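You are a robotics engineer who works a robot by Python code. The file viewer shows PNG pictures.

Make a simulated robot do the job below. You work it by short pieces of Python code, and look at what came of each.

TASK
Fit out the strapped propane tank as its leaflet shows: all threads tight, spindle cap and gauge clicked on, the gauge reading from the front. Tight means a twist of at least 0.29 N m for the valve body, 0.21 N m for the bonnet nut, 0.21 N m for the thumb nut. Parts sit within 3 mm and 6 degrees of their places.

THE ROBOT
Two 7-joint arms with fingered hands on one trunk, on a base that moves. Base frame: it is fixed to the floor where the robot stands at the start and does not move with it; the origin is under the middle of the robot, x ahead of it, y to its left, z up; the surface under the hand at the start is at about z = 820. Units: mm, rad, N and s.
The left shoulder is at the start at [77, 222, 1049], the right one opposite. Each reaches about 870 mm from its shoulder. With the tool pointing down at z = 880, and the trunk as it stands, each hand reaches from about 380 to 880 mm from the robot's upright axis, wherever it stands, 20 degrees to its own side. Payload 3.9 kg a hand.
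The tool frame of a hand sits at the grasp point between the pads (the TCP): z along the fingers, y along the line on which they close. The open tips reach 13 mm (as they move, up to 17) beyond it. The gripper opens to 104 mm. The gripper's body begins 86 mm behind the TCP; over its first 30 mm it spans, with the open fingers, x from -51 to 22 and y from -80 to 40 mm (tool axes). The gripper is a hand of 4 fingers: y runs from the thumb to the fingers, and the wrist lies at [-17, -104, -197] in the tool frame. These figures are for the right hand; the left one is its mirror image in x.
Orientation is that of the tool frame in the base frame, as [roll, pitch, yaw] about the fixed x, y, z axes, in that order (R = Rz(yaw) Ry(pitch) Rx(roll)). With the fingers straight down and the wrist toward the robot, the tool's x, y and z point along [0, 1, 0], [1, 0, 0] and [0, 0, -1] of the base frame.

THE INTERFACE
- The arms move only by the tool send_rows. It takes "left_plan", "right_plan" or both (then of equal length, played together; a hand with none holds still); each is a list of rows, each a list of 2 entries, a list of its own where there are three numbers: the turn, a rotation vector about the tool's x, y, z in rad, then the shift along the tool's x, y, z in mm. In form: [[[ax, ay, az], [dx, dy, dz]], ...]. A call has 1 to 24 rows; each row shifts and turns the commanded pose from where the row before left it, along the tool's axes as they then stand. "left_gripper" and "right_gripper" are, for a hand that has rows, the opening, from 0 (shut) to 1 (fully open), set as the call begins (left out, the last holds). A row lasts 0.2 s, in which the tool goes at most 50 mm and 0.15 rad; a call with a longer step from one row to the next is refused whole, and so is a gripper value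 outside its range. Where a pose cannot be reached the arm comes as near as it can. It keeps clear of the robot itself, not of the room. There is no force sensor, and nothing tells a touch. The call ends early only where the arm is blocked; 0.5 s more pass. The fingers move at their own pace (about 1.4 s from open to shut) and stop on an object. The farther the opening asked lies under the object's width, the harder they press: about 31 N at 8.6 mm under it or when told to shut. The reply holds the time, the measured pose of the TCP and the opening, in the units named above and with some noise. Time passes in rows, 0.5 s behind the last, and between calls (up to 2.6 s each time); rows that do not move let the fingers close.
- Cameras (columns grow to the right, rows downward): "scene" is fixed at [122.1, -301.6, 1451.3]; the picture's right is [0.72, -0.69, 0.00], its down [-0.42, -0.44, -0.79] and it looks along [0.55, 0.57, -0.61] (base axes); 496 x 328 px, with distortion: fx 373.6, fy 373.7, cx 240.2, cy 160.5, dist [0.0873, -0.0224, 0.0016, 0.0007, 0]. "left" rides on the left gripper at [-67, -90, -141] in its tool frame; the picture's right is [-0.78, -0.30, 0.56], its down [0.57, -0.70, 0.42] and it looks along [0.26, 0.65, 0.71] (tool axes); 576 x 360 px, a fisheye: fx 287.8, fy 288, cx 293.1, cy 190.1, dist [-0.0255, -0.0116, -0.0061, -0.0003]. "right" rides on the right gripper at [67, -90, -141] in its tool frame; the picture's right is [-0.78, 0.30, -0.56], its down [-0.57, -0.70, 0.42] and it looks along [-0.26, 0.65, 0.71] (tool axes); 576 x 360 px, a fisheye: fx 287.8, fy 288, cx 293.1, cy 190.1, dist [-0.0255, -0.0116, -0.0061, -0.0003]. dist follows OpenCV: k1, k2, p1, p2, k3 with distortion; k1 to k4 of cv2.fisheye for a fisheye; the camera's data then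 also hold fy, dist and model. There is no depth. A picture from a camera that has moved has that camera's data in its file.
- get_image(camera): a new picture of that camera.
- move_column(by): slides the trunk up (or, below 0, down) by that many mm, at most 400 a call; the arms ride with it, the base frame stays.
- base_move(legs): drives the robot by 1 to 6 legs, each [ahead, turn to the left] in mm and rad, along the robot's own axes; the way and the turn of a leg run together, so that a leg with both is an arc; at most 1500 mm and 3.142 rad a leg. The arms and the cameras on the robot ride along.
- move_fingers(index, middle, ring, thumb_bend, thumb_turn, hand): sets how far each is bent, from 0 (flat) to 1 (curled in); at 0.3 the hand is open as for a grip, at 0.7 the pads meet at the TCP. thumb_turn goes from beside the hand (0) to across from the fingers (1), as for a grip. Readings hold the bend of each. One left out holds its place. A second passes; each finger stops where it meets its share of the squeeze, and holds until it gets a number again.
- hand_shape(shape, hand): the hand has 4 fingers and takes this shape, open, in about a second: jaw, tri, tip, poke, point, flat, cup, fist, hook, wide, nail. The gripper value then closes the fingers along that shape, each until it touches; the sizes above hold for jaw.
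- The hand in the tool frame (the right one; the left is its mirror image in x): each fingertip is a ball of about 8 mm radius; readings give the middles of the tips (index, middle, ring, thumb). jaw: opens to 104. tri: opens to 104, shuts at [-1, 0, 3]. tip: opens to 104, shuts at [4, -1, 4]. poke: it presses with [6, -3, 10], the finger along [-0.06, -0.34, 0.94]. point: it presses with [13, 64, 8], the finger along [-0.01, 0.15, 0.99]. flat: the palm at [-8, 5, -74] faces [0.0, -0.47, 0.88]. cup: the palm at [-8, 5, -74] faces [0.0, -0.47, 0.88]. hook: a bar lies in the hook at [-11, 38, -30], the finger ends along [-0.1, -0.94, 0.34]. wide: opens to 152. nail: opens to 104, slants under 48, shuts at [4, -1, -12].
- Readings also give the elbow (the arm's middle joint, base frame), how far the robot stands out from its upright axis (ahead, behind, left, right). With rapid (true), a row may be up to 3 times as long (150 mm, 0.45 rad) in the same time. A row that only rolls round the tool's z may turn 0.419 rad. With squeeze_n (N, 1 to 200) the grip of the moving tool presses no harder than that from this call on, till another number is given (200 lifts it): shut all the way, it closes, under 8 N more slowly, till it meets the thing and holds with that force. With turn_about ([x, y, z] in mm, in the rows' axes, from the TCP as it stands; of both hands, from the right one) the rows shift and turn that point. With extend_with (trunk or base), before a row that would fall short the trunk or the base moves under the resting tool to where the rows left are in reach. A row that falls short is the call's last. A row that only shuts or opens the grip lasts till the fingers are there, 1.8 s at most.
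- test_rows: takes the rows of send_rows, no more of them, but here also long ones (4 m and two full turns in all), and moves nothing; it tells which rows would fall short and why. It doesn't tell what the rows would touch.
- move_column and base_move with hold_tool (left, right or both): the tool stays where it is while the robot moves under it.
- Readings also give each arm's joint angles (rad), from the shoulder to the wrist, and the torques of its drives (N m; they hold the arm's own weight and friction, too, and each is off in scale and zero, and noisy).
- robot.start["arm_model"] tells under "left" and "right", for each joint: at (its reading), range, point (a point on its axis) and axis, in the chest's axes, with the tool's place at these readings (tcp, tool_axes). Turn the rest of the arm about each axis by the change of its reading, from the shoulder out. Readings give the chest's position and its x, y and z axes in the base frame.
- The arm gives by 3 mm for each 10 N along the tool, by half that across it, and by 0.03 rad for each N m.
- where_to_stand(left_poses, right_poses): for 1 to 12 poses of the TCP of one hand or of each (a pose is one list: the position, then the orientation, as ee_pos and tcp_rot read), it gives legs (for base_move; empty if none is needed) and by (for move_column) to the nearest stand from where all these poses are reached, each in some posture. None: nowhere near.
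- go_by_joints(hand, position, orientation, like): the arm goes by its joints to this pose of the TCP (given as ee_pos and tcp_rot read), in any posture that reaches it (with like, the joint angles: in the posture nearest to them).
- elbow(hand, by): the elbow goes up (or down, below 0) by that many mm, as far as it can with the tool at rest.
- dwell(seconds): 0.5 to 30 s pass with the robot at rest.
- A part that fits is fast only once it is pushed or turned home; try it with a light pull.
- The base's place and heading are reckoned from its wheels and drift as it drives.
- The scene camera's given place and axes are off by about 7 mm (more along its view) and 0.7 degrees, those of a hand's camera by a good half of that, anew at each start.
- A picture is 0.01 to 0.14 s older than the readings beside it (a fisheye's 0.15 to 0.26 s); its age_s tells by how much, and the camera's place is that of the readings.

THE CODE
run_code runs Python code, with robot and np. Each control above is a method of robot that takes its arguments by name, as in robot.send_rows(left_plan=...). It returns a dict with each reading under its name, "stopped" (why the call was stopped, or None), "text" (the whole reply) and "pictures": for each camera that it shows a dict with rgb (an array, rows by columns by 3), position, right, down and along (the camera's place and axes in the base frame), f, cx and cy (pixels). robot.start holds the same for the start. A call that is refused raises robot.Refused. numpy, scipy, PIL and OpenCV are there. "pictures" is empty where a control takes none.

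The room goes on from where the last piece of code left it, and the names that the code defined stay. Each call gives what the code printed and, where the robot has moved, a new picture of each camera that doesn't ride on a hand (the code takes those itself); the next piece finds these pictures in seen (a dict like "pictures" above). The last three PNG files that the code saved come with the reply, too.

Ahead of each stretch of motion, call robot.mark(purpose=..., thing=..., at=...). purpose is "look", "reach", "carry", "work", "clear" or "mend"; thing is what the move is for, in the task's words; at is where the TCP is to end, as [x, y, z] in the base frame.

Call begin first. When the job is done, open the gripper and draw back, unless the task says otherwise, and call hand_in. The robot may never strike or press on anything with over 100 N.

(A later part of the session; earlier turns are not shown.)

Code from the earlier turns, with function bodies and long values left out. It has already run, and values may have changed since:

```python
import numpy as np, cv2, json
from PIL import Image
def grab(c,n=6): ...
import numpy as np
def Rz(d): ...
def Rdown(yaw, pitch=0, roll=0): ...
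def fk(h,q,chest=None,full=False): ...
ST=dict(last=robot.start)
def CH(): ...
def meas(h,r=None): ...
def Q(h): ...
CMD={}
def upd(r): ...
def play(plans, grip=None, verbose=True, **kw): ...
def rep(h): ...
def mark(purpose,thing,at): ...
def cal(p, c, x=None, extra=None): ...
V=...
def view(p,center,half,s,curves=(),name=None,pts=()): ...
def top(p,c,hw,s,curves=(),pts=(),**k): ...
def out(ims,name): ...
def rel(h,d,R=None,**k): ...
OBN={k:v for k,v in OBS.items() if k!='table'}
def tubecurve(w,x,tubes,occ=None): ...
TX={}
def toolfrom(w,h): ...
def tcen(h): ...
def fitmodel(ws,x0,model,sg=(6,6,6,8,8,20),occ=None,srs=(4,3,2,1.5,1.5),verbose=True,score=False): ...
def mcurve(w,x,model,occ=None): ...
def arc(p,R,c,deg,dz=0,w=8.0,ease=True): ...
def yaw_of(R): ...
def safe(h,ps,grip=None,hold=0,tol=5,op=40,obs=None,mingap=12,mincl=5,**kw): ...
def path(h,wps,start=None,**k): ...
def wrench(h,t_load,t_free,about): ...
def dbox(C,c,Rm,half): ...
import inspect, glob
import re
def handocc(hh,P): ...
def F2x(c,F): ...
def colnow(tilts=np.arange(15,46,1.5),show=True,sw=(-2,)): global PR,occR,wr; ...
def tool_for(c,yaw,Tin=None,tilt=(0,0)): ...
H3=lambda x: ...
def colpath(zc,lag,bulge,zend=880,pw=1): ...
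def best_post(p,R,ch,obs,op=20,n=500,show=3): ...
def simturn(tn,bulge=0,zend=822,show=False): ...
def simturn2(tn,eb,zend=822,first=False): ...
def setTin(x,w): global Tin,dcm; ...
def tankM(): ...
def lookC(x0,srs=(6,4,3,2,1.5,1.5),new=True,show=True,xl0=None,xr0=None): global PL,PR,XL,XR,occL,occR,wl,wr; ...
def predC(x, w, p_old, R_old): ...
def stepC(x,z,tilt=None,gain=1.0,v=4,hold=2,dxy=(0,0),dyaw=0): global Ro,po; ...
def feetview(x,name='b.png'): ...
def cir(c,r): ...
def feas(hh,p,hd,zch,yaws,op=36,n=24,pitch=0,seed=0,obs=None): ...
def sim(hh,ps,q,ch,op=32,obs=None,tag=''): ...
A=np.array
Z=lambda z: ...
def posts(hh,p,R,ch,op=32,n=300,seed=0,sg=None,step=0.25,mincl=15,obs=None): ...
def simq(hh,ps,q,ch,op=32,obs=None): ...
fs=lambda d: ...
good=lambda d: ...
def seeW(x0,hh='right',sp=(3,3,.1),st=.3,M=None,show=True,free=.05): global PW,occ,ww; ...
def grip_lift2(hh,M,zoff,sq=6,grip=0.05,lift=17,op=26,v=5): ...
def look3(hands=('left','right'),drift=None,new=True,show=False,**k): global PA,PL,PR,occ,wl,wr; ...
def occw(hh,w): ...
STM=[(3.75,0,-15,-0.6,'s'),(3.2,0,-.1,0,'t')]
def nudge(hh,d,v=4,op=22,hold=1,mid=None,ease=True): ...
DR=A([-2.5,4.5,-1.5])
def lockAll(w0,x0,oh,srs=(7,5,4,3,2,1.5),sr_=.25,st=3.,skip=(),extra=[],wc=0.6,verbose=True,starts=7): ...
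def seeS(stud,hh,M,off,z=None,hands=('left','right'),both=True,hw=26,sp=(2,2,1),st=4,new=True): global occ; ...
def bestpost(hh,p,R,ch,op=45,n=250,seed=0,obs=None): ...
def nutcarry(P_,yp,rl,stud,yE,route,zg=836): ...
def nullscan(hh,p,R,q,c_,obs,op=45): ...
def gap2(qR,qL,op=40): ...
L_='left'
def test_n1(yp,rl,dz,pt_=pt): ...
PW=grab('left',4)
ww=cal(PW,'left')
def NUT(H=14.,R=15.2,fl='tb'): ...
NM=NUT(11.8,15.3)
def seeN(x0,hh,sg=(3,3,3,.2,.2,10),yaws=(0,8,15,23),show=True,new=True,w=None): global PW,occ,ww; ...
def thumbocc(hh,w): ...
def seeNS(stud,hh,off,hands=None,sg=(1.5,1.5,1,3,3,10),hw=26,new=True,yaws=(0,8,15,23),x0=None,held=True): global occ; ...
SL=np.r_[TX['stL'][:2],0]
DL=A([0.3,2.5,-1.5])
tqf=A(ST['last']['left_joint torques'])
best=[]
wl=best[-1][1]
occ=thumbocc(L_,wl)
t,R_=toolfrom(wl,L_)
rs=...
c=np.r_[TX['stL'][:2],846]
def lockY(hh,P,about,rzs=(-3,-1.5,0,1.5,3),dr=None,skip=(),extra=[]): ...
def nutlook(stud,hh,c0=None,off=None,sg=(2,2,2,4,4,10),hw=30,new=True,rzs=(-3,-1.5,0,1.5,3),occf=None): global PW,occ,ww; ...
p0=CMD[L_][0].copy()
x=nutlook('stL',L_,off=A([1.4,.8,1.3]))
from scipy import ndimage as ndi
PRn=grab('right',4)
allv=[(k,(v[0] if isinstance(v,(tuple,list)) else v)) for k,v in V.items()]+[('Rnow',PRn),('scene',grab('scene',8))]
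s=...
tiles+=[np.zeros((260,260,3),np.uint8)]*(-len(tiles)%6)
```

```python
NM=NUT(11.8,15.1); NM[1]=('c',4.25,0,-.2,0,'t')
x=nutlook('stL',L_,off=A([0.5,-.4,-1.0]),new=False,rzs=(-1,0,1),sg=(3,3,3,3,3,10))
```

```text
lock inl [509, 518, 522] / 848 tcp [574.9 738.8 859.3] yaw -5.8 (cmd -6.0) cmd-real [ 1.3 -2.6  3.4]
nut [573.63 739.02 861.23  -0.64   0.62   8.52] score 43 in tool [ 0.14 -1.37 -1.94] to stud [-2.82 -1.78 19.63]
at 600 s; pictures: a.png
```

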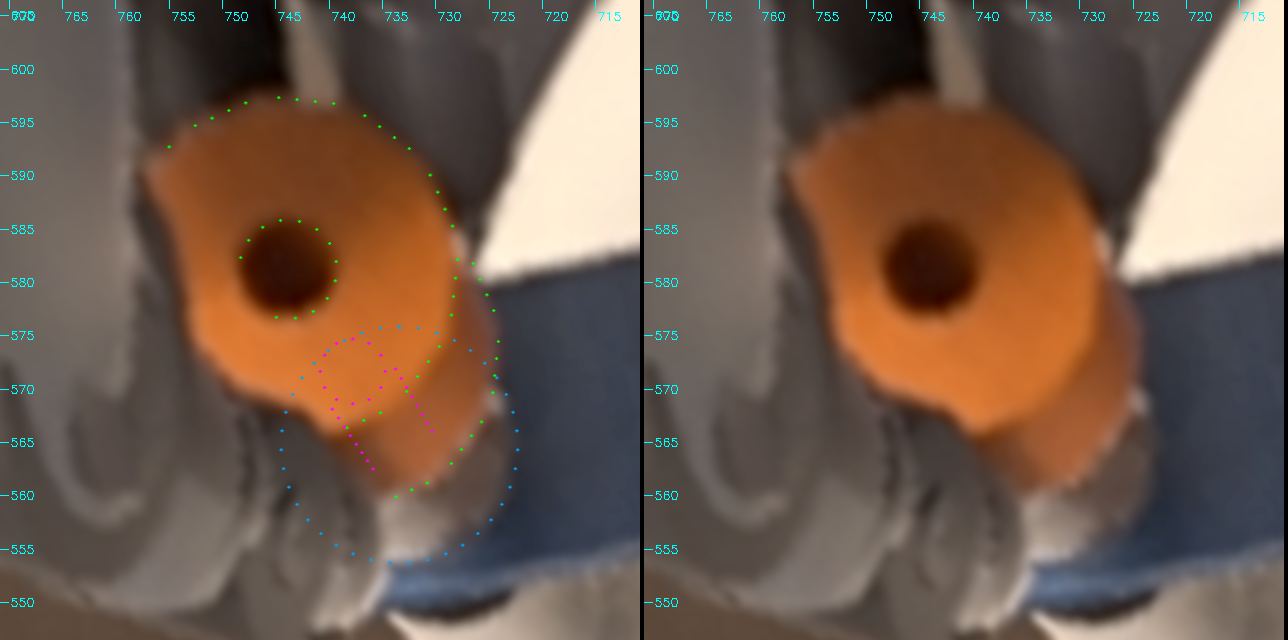

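```python
NM=NUT(11.8,15.15); NM[1]=('c',4.27,0,-.2,0,'t'); off=A([0.6,-0.7,-0.9])
mark('carry','thumb nut',SL+Z(848))
nudge(L_,[2.15,1.35,-1.0],v=2,op=24,hold=2) if False else None
p0=CMD[L_][0].copy(); pe=p0+[2.15,1.35,-1.0]
r=play({L_:path(L_,[(pe,None,1.5)],ease=False)+[(pe,CMD[L_][1])]*2})
x=nutlook('stL',L_,off=off,rzs=(-1,0,1),sg=(2,2,.15,2,2,10))
```

```text
left t 600.6 pos [577.7 737.  860.6] err [-0.6 -0.5 -1. ] rot err [ 0.1  0.1 -0.1] w 19.1 q [ 0.73  0.55 -1.    1.24  1.19 -0.73 -0.42]
lock inl [502, 507, 504] / 840 tcp [576.6 740.3 858.5] yaw -5.9 (cmd -6.0) cmd-real [ 1.8 -2.9  3.1]
nut [575.89 740.9  859.47  -0.5    0.11   8.85] score 40 in tool [ 0.5  -0.75 -0.91] to stud [-0.56  0.1  17.87]
at 601 s; pictures: scene, a.png
```

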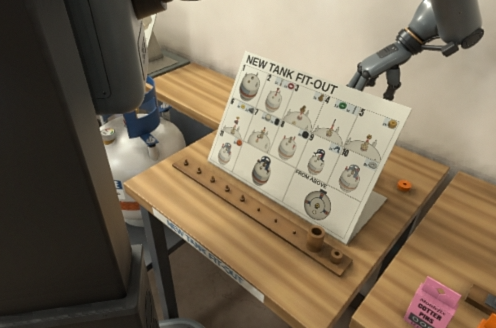

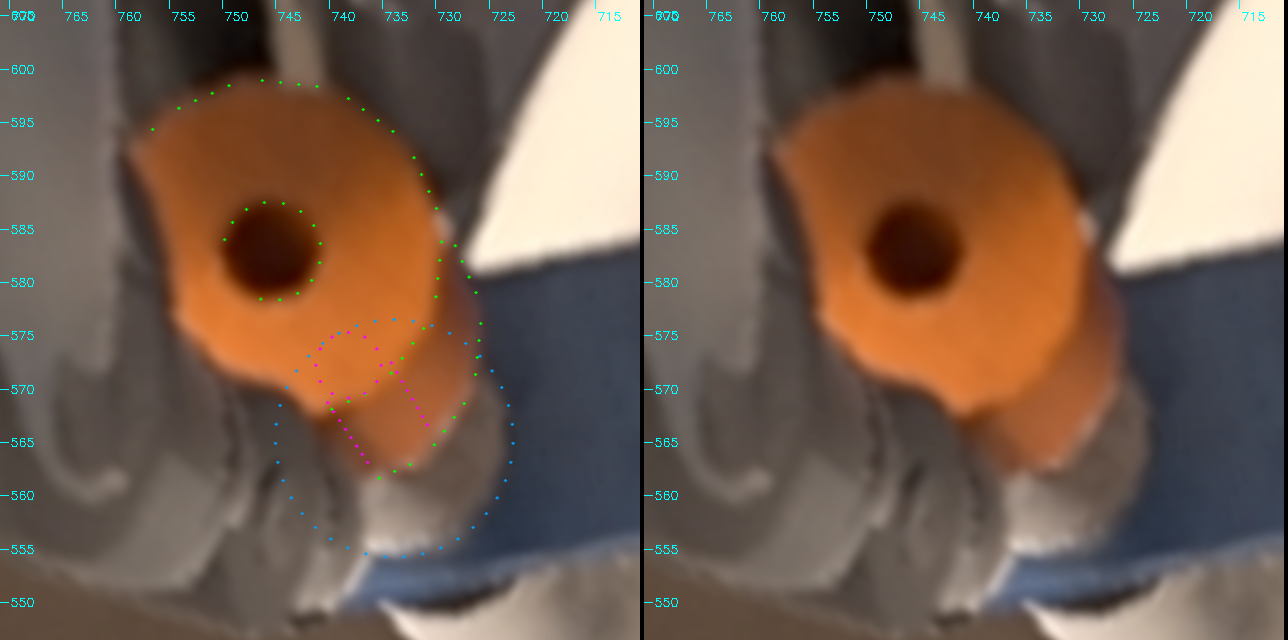

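```python
p0=CMD[L_][0].copy(); pe=p0+[0.5,0,-6]
r=play({L_:path(L_,[(p0+[0.5,0,-1.5],None,1.5),(pe,None,1.5)],ease=False)+[(pe,CMD[L_][1])]}); print(tcen(L_),A(ST['last']['left_joint torques'])-tqf)
x=nutlook('stL',L_,off=off,rzs=(-1,0,1),sg=(2,2,.5,2,2,10))
```

```text
left t 602.2 pos [578.7 737.7 854.5] err [-0.1  0.2 -1.1] rot err [ 0.1  0.1 -0.1] w 19.1 q [ 0.73  0.53 -1.    1.21  1.19 -0.72 -0.43]
(array([ 0. , -0.7]), 20.4, array([5.4, 4.1, 3.2])) [ 0.6   1.6   0.28 -0.9   0.24 -0.19  0.05]
lock inl [480, 392, 378] / 819 tcp [577.8 740.1 852.9] yaw -5.9 (cmd -6.0) cmd-real [ 1.  -2.7  2.8]
nut [577.05 740.72 853.87  -0.38   0.24   8.36] score 43 in tool [ 0.51 -0.84 -0.96] to stud [ 0.6  -0.08 12.27]
at 602 s; pictures: scene, a.png
```

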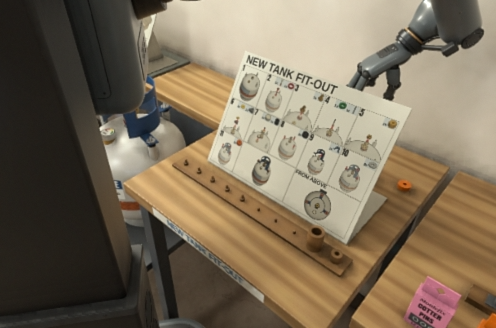

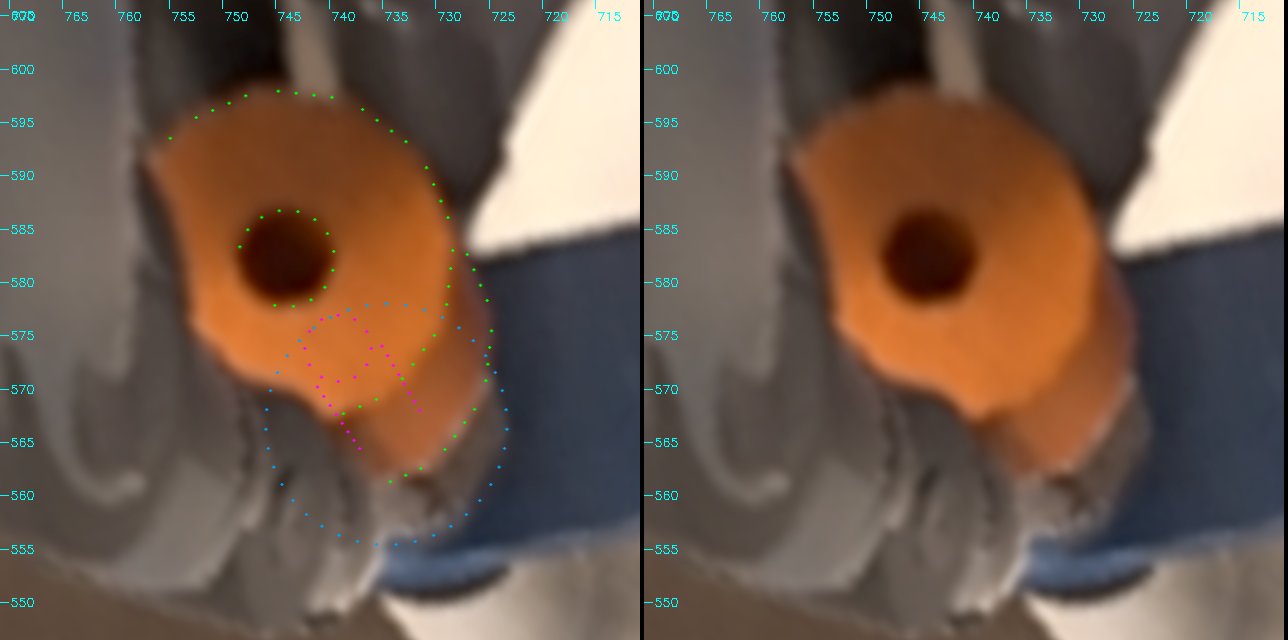

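```python
tqf=A(ST['last']['left_joint torques'])
p0=CMD[L_][0].copy(); pe=p0+[-0.3,0,-8]
r=play({L_:path(L_,[(pe,None,2.5)],ease=False)+[(pe,CMD[L_][1])]}); print(tcen(L_),A(ST['last']['left_joint torques'])-tqf)
x=nutlook('stL',L_,off=off,rzs=(-1,0,1),sg=(2,2,1,2,2,10))
```

```text
left t 603.4 pos [579.1 737.9 850.6] err [0.6 0.4 3. ] rot err [ 0.3 -0.2  0.1] w 19.4 q [ 0.73  0.52 -1.    1.18  1.2  -0.71 -0.45]
(array([ 0.5, -0.8]), 20.3, array([4.2, 4.1, 3.2])) [-2.    0.09 -0.96 -1.39  0.03 -0.37 -0.06]
lock inl [434, 425, 432] / 815 tcp [577.9 740.3 848. ] yaw -6.0 (cmd -6.0) cmd-real [ 0.6 -2.8 -0.3]
nut [577.48 741.13 849.23  -0.27   0.34   8.27] score 43 in tool [ 0.8  -0.51 -1.27] to stud [1.03 0.33 7.63]
at 603 s; pictures: scene, a.png
```

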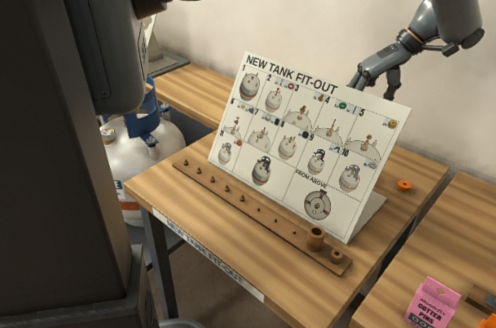

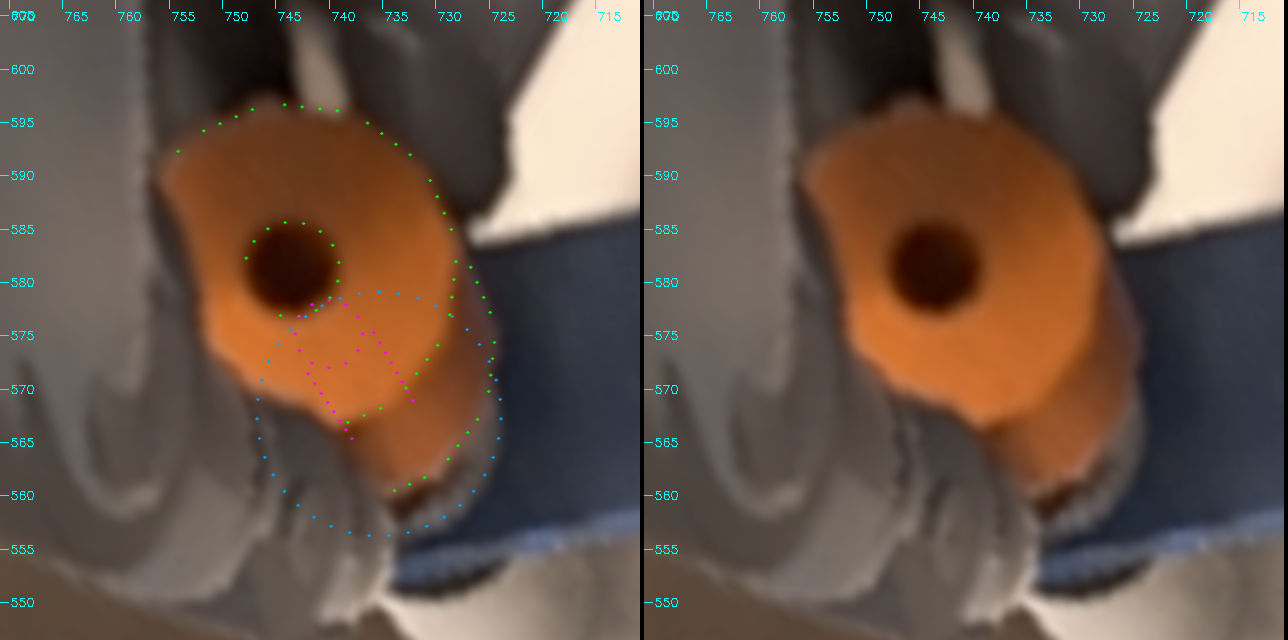

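```python
mark('work','thumb nut',CMD[L_][0])
ax=(CMD[L_][0]+CMD[L_][1]@[0.3,-1.0,0])[:2]+[-0.4,0]; print(ax)
def obs_for(hh,d):
    # obstacles as the hand's readings see them (d = readings minus truth)
    return {k:(o[0]+d,)+tuple(o[1:]) for k,o in OBN.items()}
OBL=obs_for(L_,A([0.8,-2.8,2.5])); p0,R0=CMD[L_]
a1=arc(p0+[0,0,2.0],R0,ax,50,0,w=8,ease=True); a2=arc(a1[-1][0]+[0,0,-2],a1[-1][1],ax,-58,-0.6,w=7,ease=True)
ps=a1+[(a1[-1][0]+[0,0,-2],a1[-1][1])]+a2; print(len(ps),fs(simq(L_,ps,Q(L_),CH(),op=26,obs=OBL)))
safe(L_,ps,hold=2,op=26,obs=OBL,mincl=3,tol=6); print(tcen(L_),A(ST['last']['left_joint torques'])-tqf)
x=nutlook('stL',L_,c0=np.r_[TX['stL'][:2],850],rzs=(-1,0,1.5),sg=(.3,.3,3,2,2,10))
```

```text
[577.1665058  737.86976949]
19 n 19 e 0.000 lim 0.75 cl 5 dq 0.23 q4 1.11 q6 0.65 [ 0.8   0.52 -1.06  1.11  1.42 -0.74 -0.7 ]
left t 608.0 pos [579.5 743.5 848. ] err [1.  6.2 1. ] rot err [ 0.  -0.1  0.3] w 19.4 q [ 0.8   0.5  -1.03  1.09  1.41 -0.75 -0.71]
Traceback (most recent call last):
  File "code364", line 9, in <module>
    safe(L_,ps,hold=2,op=26,obs=OBL,mincl=3,tol=6); print(tcen(L_),A(ST['last']['left_joint torques'])-tqf)
    ~~~~^^^^^^^^^^^^^^^^^^^^^^^^^^^^^^^^^^^^^^^^^^
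AssertionError: the hand is not where it should be
at 608 s; pictures: scene
```

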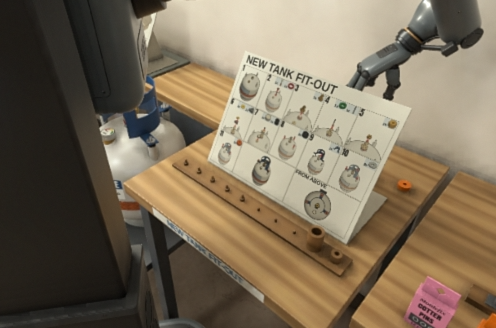

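```python
print(tcen(L_),A(ST['last']['left_joint torques'])-tqf,ST['last']['left_fingertips'],wrench(L_,ST['last']['left_joint torques'],tqf,meas(L_)[0]))
x=nutlook('stL',L_,c0=np.r_[TX['stL'][:2],850],rzs=(-1,0,1.5,3),sg=(1,1,3,2,2,10))
Image.fromarray(cv2.resize(PW['rgb'],None,fx=2,fy=2,interpolation=cv2.INTER_CUBIC)).save('c.png'); print(fk(L_,Q(L_))[0],meas(L_)[0],CMD[L_][0])
```

```text
(array([-4.9,  0.4]), 20.1, array([5. , 2.2, 2.4])) [-5.81 -3.61 -2.87  1.08  1.85 -2.68  0.26] [[-8.2, 20.2, 5.0], [11.0, 12.7, 2.2], [30.0, -3.7, -63.6], [0.1, -19.0, 2.4]] (array([-7.79, -9.4 ,  0.29, -0.55, -0.1 , -0.44]), array([2.15, 1.55, 1.76, 0.38, 0.34, 0.25]))
lock inl [442, 457, 440, 250] / 807 tcp [578.3 746.  846.1] yaw -13.7 (cmd -14.0) cmd-real [ 0.1 -8.7  0.9]
nut [576.4  740.55 851.03  -0.    -0.08   4.44] score 47 in tool [-5.77 -0.67 -4.86] to stud [-0.05 -0.25  9.43]
[579.84773463 742.64526939 848.66746298] [579.5 743.5 848. ] [578.46018441 737.28112648 847.04336337]
at 608 s; pictures: a.png, c.png
```

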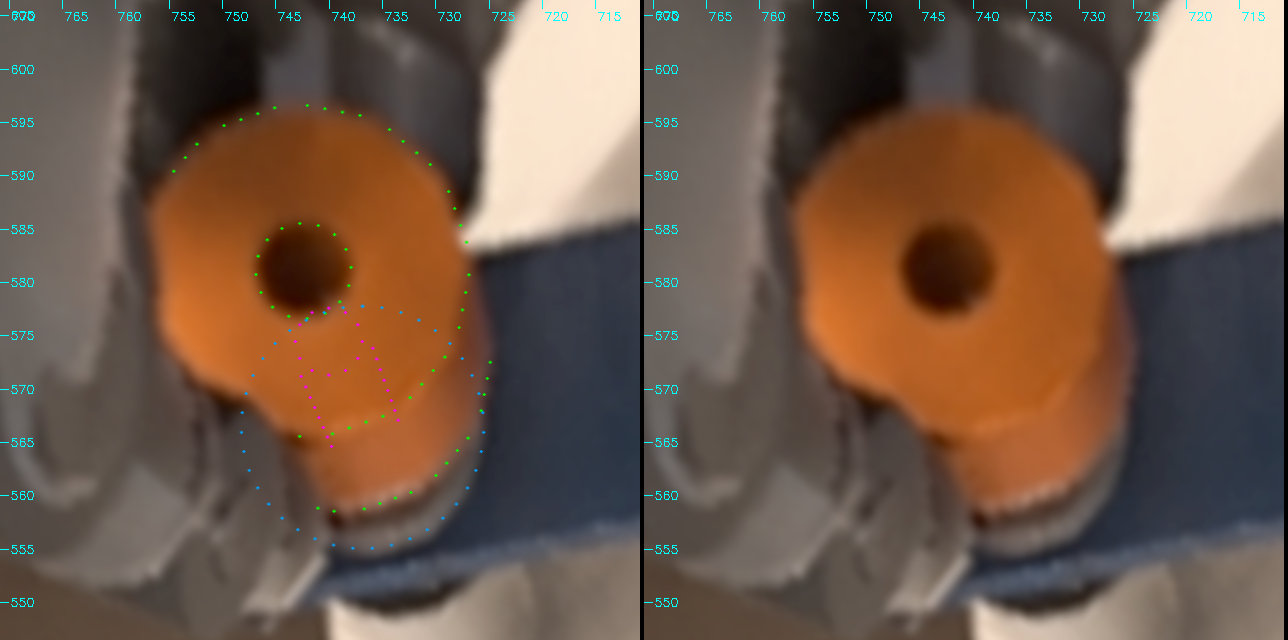

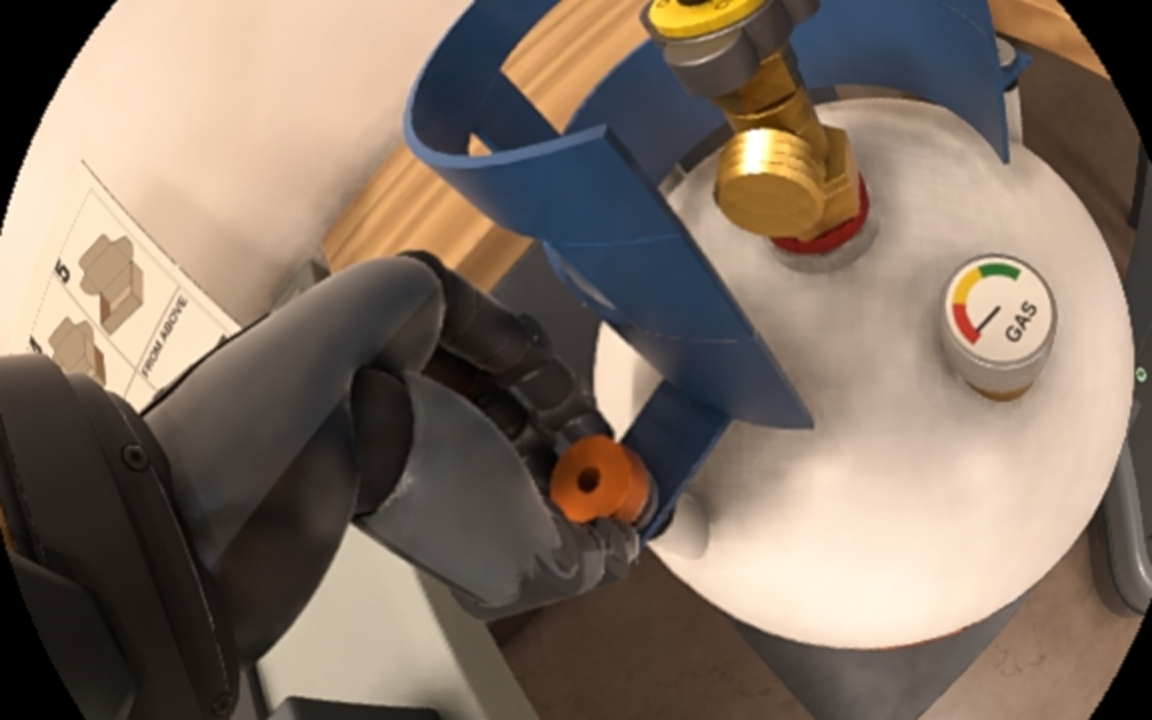

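```python
mark('mend','thumb nut',CMD[L_][0])
rel(L_,[0,0,0],grip=0.40,verbose=True); print(ST['last']['left_fingertips'])
x=nutlook('stL',L_,c0=np.r_[TX['stL'][:2],850],rzs=(-1,0,1),sg=(.3,.3,3,2,2,10))
```

```text
left t 609.5 pos [578.2 737.1 847.5] err [-0.3 -0.2  0.5] rot err [-0.1 -0.1  0.1] w 43.4 q [ 0.79  0.5  -1.03  1.09  1.41 -0.75 -0.71]
[[-9.4, 28.9, 4.2], [10.9, 29.4, 4.3], [29.7, -7.7, -54.4], [0.4, -29.6, 2.7]]
lock inl [422, 446, 446] / 795 tcp [577.6 739.8 844.1] yaw -14.0 (cmd -14.0) cmd-real [ 0.8 -2.5  2.9]
nut [576.51 740.66 850.92   0.03   0.5   15.43] score 49 in tool [ 0.56 -1.47 -6.78] to stud [ 0.06 -0.14  9.32]
at 610 s; pictures: scene, a.png
```

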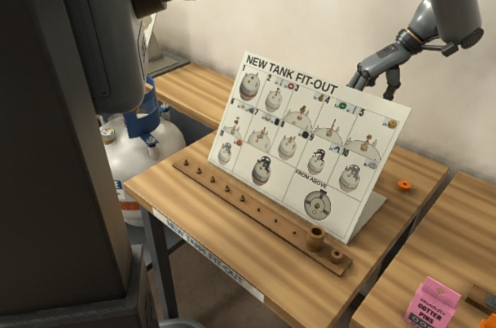

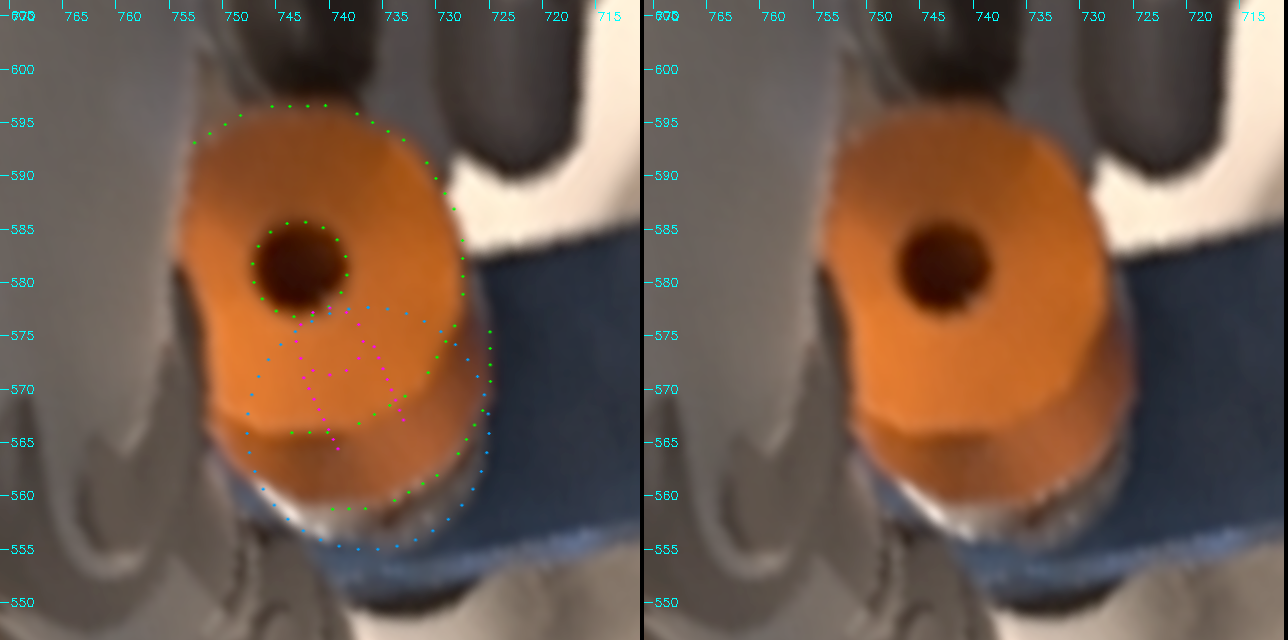

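```python
DLc=A([0.8,-2.6,2.7])   # readings minus truth, left hand at the left stud
Rp=Rdown(-5,-10,-8); TIP=A([-13,63,0.5])
def tippose(tip,R): return (A(tip,float)-R@TIP,R)
hov=SL+DLc+A([24,6,885])
p0=CMD[L_][0]; ps=path(L_,[(p0+[0,1,22],None,12),tippose(hov,Rp)],v=22,rad=1); print(fs(simq(L_,ps,Q(L_),CH(),op=42,obs=OBL)))
mark('reach','thumb nut',tippose(SL+DLc+A([24,0,843]),Rp)[0])
safe(L_,ps,op=42,obs=OBL,mincl=3)
r=upd(robot.hand_shape(shape='point',hand='left')); print(ST['last']['left_fingertips'],ST['last']['left_bend']); rep(L_)
PW=grab('left',4); Image.fromarray(cv2.resize(PW['rgb'],None,fx=2,fy=2,interpolation=cv2.INTER_CUBIC)).save('c.png')
```

```text
n 6 e 0.001 lim 0.92 cl 5 dq 0.09 q4 1.12 q6 0.75 [ 0.86  0.63 -1.02  1.19  1.41 -0.96 -0.41]
left t 611.1 pos [540.5 762.5 898.6] err [ 0.2 -0.   1.3] rot err [0.1 0.2 0.2] w 43.1 q [ 0.85  0.62 -1.01  1.19  1.4  -0.96 -0.41]
[[-12.7, 63.1, 0.2], [11.1, -8.3, -50.5], [30.1, -10.8, -53.9], [-20.7, 33.8, -26.8]] [0.29, 0.96, 0.96, 0.99, 0.82]
left t 612.7 pos [540.6 762.2 898.2] err [ 0.3 -0.3  0.9] rot err [0.2 0.2 0. ] w 95.9 q [ 0.85  0.62 -1.01  1.19  1.4  -0.96 -0.41]
at 613 s; pictures: scene, c.png
```

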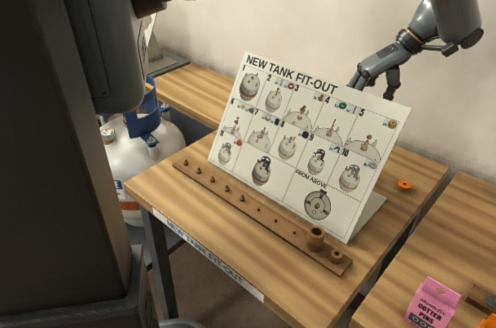

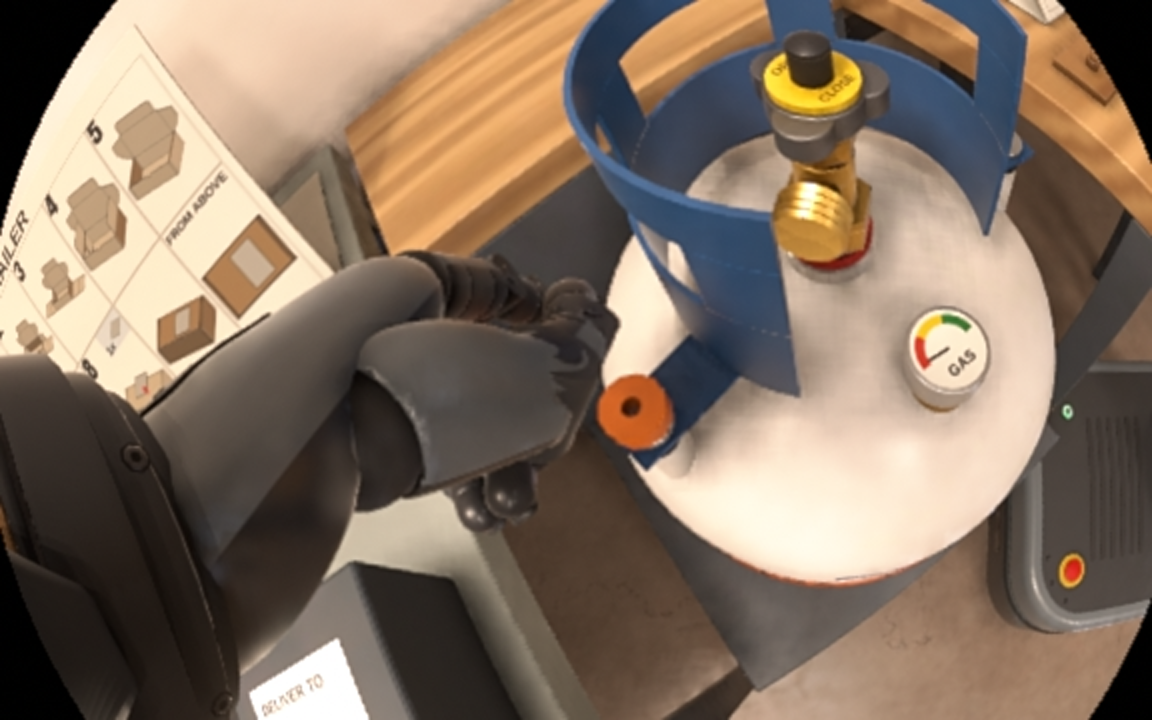

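```python
def pointocc(hh,w):
    t,R=toolfrom(w,hh); s=1 if hh=='left' else -1
    C=A([[-13,63,0],[-13,58,-18],[-13,52,-36],[-14,42,-58],[-21,34,-27],[-20,22,-34],[-16,8,-44],[-10,-8,-58],[-5,-20,-78],[11,-8,-50],[30,-11,-54],[11,15,-32],[30,12,-36],[0,20,-70],[10,-20,-110],[15,-50,-135],[-67,-90,-141]])*[s,1,1]
    return t+C@R.T,A([9,10,11,14,12,13,18,22,24,10,10,12,12,26,34,38,22.])
_ho=handocc
def handocc(hh,P):
    if ST['last'][hh+'_shape']=='point':
        C,r=pointocc(hh,cal(P,hh)); return C[:-1],r[:-1]+2
    return _ho(hh,P)
po=lambda hh,w:tuple(a[:-1] for a in pointocc(hh,w))
x=nutlook('stL',L_,c0=np.r_[TX['stL'][:2],850.9],rzs=(-1,0,1),sg=(.3,.3,3,2,2,10),new=False,occf=po)
dcm=CMD[L_][0]-toolfrom(ww,L_)[0]
def orbit(C,R,z0,z1,a0,turns,r=19.5,rout=29,step=30,tip=None,lead=1):
    tip=TIP if tip is None else tip; n=int(round(turns*360/step)); ps=[]
    for k in range(-lead,n+2):
        a=np.radians(a0-step*k); rr=r if 0<=k<=n else rout if k==n+1 else r+(rout-r)*(-k)/(lead+1)
        ps.append((A([C[0]+rr*np.cos(a),C[1]+rr*np.sin(a),z0+(z1-z0)*np.clip(k/n,0,1)])-R@tip,R))
    return ps
def pointclear(hh,ps,d):
    s=1 if hh=='left' else -1; w_={'position':None}; o=[]
    C=A([[-13,63,0],[-13,58,-18],[-13,52,-36],[-14,42,-58],[-21,34,-27],[-20,22,-34],[-16,8,-44],[-10,-8,-58],[-5,-20,-78],[11,-8,-50],[30,-11,-54],[11,15,-32],[30,12,-36],[0,20,-70],[10,-20,-110],[15,-50,-135],[-67,-90,-141]])*[s,1,1]; r=A([9,10,11,14,12,13,18,22,24,10,10,12,12,26,34,38,22.])
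    D=A([dbox(p-d+C@R.T,*OBN['collar'])-r for p,R in ps]); return D.min().round(1),int(D.min(0).argmin())
C=SL+dcm; ps=orbit(C,Rp,843.5+dcm[2],842+dcm[2],-20,1.25); print(len(ps),pointclear(L_,ps,dcm)); print(fs(simq(L_,ps,Q(L_),CH(),op=10,obs={k:v for k,v in OBL.items() if k!='collar'})))
```

```text
lock inl [429, 442, 461] / 910 tcp [537.6 764.2 896. ] yaw -4.2 (cmd -5.0) cmd-real [ 2.8 -1.7  1.3]
nut [576.26 741.23 848.55   0.8   -1.08  17.2 ] score 64 in tool [-14.72  48.49  41.37] to stud [-0.19  0.43  6.95]
18 (np.float64(13.9), 0)
n 18 e 0.001 lim 0.92 cl 29 dq 0.18 q4 1.01 q6 0.87 [ 0.72  0.7  -1.04  1.32  1.35 -0.87 -0.39]
at 613 s; pictures: a.png
```

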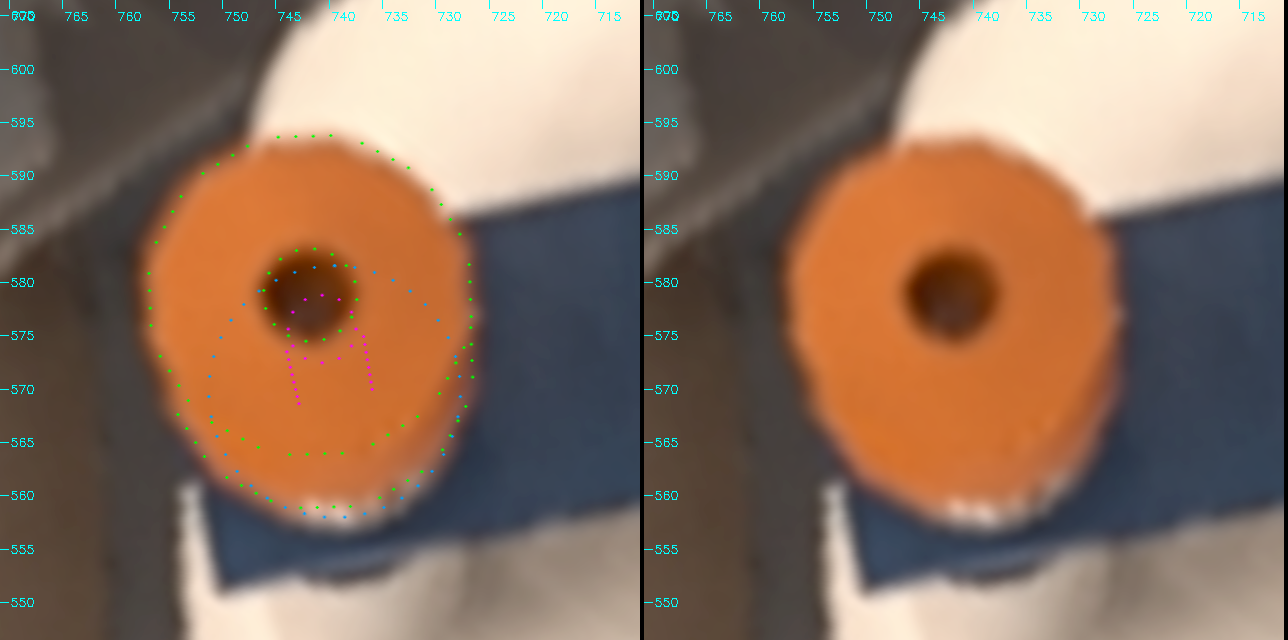

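```python
dcm=A([2.0,-2.1,2.0]); C=SL+dcm
orb=orbit(C,Rp,843.5+dcm[2],842.5+dcm[2],-20,11/12,r=19.3,rout=28)
down=path(L_,[orb[0]],v=14)
mark('work','thumb nut',orb[-1][0])
r=play({L_:down+orb[1:]+[orb[-1]]*2}); print(ST['last']['left_fingertips'])
x=nutlook('stL',L_,c0=np.r_[TX['stL'][:2],849],rzs=(-1,0,1),sg=(.3,.3,3,2,2,10),occf=po)
Image.fromarray(cv2.resize(PW['rgb'],None,fx=2,fy=2,interpolation=cv2.INTER_CUBIC)).save('c.png')
```

```text
left t 617.2 pos [543.4 747.8 853. ] err [-0.5  0.4 -1.1] rot err [ 0.   0.2 -0. ] w 0.1 q [ 0.83  0.54 -1.05  1.09  1.39 -0.9  -0.46]
[[-12.7, 63.1, 0.2], [11.5, -6.8, -55.9], [29.8, -10.5, -60.7], [-19.0, 29.7, -26.4]]
lock inl [347, 370, 360] / 796 tcp [540.  750.2 851.7] yaw -4.5 (cmd -5.0) cmd-real [ 3.8 -2.8  2.5]
nut [576.4  740.77 846.12   0.19  -0.6   13.  ] score 15 in tool [-6.64 37.39  0.14] to stud [-0.05 -0.03  4.52]
at 617 s; pictures: scene, a.png, c.png
```

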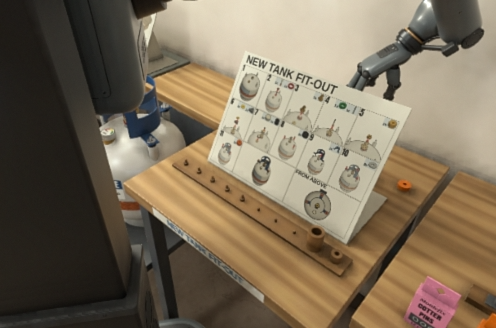

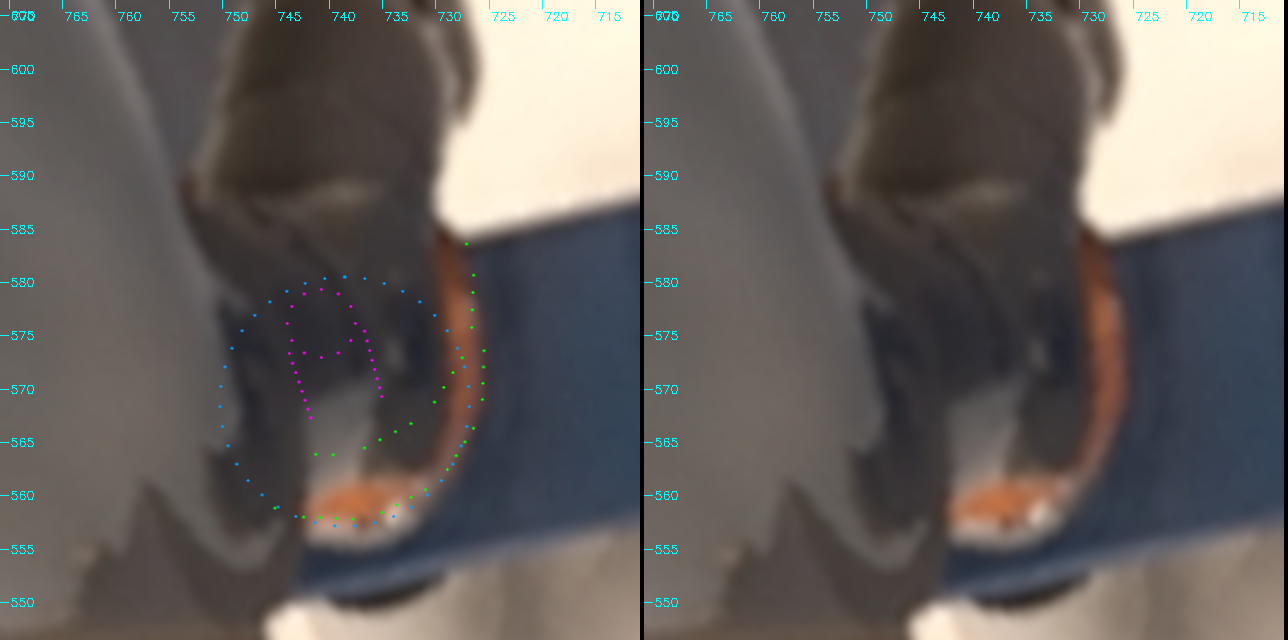

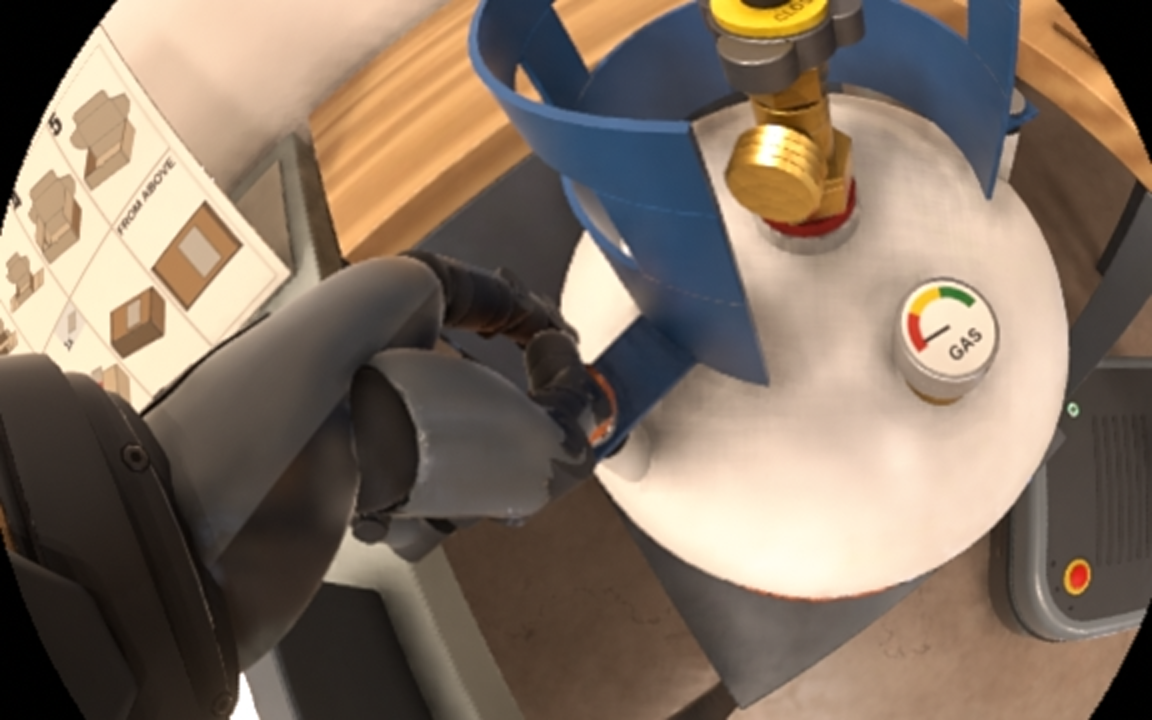

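```python
import inspect
import subprocess,glob,os,re
os.chdir('/workdir/runs/start0')
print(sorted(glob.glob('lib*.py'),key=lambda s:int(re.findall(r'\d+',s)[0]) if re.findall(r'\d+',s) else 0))
txt={f:open(f).read() for f in glob.glob('lib*.py')}
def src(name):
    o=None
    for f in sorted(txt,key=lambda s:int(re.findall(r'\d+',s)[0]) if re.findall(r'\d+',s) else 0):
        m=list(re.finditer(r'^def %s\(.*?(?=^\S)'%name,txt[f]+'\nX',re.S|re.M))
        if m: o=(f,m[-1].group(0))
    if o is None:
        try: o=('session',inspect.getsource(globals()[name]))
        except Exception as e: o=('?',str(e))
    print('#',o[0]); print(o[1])
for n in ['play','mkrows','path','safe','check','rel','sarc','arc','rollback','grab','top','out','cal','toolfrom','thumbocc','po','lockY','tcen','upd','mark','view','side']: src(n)
```

```text
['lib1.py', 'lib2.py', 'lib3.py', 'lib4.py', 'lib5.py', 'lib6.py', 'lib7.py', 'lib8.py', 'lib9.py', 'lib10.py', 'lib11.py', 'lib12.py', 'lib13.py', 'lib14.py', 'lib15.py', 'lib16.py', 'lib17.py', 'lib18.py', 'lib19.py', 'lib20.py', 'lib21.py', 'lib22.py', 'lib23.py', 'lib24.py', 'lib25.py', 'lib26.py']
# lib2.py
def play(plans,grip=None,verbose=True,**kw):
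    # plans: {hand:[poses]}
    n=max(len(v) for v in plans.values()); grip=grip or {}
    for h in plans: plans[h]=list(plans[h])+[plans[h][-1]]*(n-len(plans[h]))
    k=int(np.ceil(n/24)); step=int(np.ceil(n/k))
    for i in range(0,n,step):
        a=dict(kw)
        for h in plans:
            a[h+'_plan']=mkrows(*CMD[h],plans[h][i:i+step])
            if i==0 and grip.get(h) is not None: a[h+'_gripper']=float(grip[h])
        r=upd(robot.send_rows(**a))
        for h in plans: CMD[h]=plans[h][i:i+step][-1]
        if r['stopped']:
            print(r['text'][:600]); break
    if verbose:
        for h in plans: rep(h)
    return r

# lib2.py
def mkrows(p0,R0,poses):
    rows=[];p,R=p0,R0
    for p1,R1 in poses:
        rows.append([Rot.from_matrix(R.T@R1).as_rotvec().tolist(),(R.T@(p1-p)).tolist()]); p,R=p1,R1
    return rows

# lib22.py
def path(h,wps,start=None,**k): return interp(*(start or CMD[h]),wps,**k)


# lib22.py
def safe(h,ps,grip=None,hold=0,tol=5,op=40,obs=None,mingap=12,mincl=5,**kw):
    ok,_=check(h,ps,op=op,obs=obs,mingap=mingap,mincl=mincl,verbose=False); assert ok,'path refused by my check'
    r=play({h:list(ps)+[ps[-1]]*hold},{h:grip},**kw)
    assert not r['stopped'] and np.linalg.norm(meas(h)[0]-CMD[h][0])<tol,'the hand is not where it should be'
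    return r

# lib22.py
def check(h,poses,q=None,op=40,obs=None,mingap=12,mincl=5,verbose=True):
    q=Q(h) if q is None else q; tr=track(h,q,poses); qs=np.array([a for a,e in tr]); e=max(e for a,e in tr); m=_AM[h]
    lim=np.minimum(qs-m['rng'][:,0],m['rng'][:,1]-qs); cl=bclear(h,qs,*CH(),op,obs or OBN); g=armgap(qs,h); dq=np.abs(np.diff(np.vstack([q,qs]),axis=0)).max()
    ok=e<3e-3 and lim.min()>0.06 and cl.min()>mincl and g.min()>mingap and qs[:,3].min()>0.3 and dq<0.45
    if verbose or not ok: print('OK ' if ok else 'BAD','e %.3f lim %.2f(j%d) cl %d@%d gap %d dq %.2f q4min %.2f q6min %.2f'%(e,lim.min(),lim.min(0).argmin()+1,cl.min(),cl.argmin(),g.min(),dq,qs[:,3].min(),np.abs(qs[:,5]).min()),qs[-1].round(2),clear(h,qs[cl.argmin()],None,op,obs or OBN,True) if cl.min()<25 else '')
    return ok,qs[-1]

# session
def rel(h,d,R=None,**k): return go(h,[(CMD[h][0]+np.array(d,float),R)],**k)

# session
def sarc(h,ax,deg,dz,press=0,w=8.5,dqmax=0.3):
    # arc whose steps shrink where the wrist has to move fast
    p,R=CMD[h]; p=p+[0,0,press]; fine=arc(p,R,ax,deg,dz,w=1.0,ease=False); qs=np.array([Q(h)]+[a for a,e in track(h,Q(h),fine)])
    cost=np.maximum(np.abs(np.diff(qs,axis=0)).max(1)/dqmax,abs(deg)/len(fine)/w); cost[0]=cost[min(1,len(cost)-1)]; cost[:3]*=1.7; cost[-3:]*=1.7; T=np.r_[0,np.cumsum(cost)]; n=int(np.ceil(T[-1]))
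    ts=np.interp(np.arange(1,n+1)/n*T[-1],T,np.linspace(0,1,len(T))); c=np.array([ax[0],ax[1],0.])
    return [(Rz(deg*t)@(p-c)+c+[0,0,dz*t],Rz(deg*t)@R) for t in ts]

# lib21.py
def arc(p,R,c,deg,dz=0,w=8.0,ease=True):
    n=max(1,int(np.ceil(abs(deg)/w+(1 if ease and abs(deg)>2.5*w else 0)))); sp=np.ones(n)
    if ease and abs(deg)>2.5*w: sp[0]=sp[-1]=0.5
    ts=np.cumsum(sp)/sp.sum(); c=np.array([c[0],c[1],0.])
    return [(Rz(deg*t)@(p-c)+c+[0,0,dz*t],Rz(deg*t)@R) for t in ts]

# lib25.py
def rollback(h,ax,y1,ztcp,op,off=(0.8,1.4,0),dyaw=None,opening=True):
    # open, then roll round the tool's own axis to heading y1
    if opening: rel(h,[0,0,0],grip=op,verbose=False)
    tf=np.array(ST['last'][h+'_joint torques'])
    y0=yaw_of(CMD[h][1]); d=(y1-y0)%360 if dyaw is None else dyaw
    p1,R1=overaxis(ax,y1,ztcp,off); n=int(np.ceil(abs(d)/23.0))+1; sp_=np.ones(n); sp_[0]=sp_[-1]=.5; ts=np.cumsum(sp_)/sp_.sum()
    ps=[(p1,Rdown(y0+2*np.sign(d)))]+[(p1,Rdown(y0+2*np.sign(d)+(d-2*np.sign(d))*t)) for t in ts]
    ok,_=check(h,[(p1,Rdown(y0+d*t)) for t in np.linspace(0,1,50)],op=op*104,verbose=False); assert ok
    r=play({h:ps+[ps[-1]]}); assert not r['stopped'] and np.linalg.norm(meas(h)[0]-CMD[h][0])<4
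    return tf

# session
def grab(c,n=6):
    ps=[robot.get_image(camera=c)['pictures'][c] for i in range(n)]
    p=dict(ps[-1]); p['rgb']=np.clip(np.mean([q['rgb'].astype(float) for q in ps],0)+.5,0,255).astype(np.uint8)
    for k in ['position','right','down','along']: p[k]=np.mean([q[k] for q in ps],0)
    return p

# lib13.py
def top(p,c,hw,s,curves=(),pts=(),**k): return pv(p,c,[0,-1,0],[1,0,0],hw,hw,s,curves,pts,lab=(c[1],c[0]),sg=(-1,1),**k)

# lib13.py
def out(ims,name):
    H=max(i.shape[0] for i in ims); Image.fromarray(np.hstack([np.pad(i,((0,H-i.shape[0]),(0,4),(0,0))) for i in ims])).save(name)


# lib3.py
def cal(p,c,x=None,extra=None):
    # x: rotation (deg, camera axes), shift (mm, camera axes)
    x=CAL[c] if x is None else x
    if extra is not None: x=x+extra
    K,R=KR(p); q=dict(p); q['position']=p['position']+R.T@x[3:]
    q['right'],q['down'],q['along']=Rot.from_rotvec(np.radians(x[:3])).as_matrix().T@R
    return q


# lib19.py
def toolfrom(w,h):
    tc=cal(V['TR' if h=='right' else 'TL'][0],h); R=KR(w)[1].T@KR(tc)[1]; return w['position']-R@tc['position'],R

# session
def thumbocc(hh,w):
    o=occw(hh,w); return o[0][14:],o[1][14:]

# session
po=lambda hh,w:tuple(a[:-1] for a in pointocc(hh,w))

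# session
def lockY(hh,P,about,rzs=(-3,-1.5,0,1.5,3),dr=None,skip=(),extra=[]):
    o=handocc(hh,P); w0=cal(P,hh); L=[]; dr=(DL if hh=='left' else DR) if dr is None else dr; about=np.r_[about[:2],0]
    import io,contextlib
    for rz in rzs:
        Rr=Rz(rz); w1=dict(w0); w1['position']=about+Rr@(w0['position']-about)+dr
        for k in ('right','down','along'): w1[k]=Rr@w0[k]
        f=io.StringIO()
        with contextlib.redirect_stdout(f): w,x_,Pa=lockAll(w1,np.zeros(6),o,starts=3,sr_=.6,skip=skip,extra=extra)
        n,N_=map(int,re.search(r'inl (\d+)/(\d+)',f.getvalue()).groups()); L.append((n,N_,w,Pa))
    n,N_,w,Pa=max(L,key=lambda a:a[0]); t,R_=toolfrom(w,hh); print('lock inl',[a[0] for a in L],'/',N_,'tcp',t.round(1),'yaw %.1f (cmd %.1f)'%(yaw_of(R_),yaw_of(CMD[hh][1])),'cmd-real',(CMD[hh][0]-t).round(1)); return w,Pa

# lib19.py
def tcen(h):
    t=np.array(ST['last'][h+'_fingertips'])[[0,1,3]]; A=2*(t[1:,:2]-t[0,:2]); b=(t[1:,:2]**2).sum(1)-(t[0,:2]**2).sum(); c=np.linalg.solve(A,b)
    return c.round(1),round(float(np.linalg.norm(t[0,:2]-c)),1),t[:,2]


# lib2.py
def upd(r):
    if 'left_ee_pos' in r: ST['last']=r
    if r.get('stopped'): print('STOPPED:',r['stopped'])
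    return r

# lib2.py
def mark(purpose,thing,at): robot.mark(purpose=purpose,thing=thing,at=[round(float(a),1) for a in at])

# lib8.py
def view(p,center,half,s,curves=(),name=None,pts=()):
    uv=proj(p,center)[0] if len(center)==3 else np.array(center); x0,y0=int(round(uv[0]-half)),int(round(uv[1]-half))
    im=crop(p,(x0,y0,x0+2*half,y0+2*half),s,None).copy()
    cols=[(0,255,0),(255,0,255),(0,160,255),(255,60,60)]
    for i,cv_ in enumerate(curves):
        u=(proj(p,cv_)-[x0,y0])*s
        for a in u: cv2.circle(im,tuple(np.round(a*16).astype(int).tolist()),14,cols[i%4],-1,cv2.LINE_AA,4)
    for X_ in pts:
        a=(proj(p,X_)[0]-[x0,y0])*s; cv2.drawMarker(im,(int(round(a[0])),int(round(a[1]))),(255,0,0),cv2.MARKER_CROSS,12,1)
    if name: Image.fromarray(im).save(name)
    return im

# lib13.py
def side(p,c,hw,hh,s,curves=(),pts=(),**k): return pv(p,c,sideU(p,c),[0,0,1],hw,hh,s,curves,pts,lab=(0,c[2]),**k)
at 617 s; pictures: none, as the robot has not moved
```

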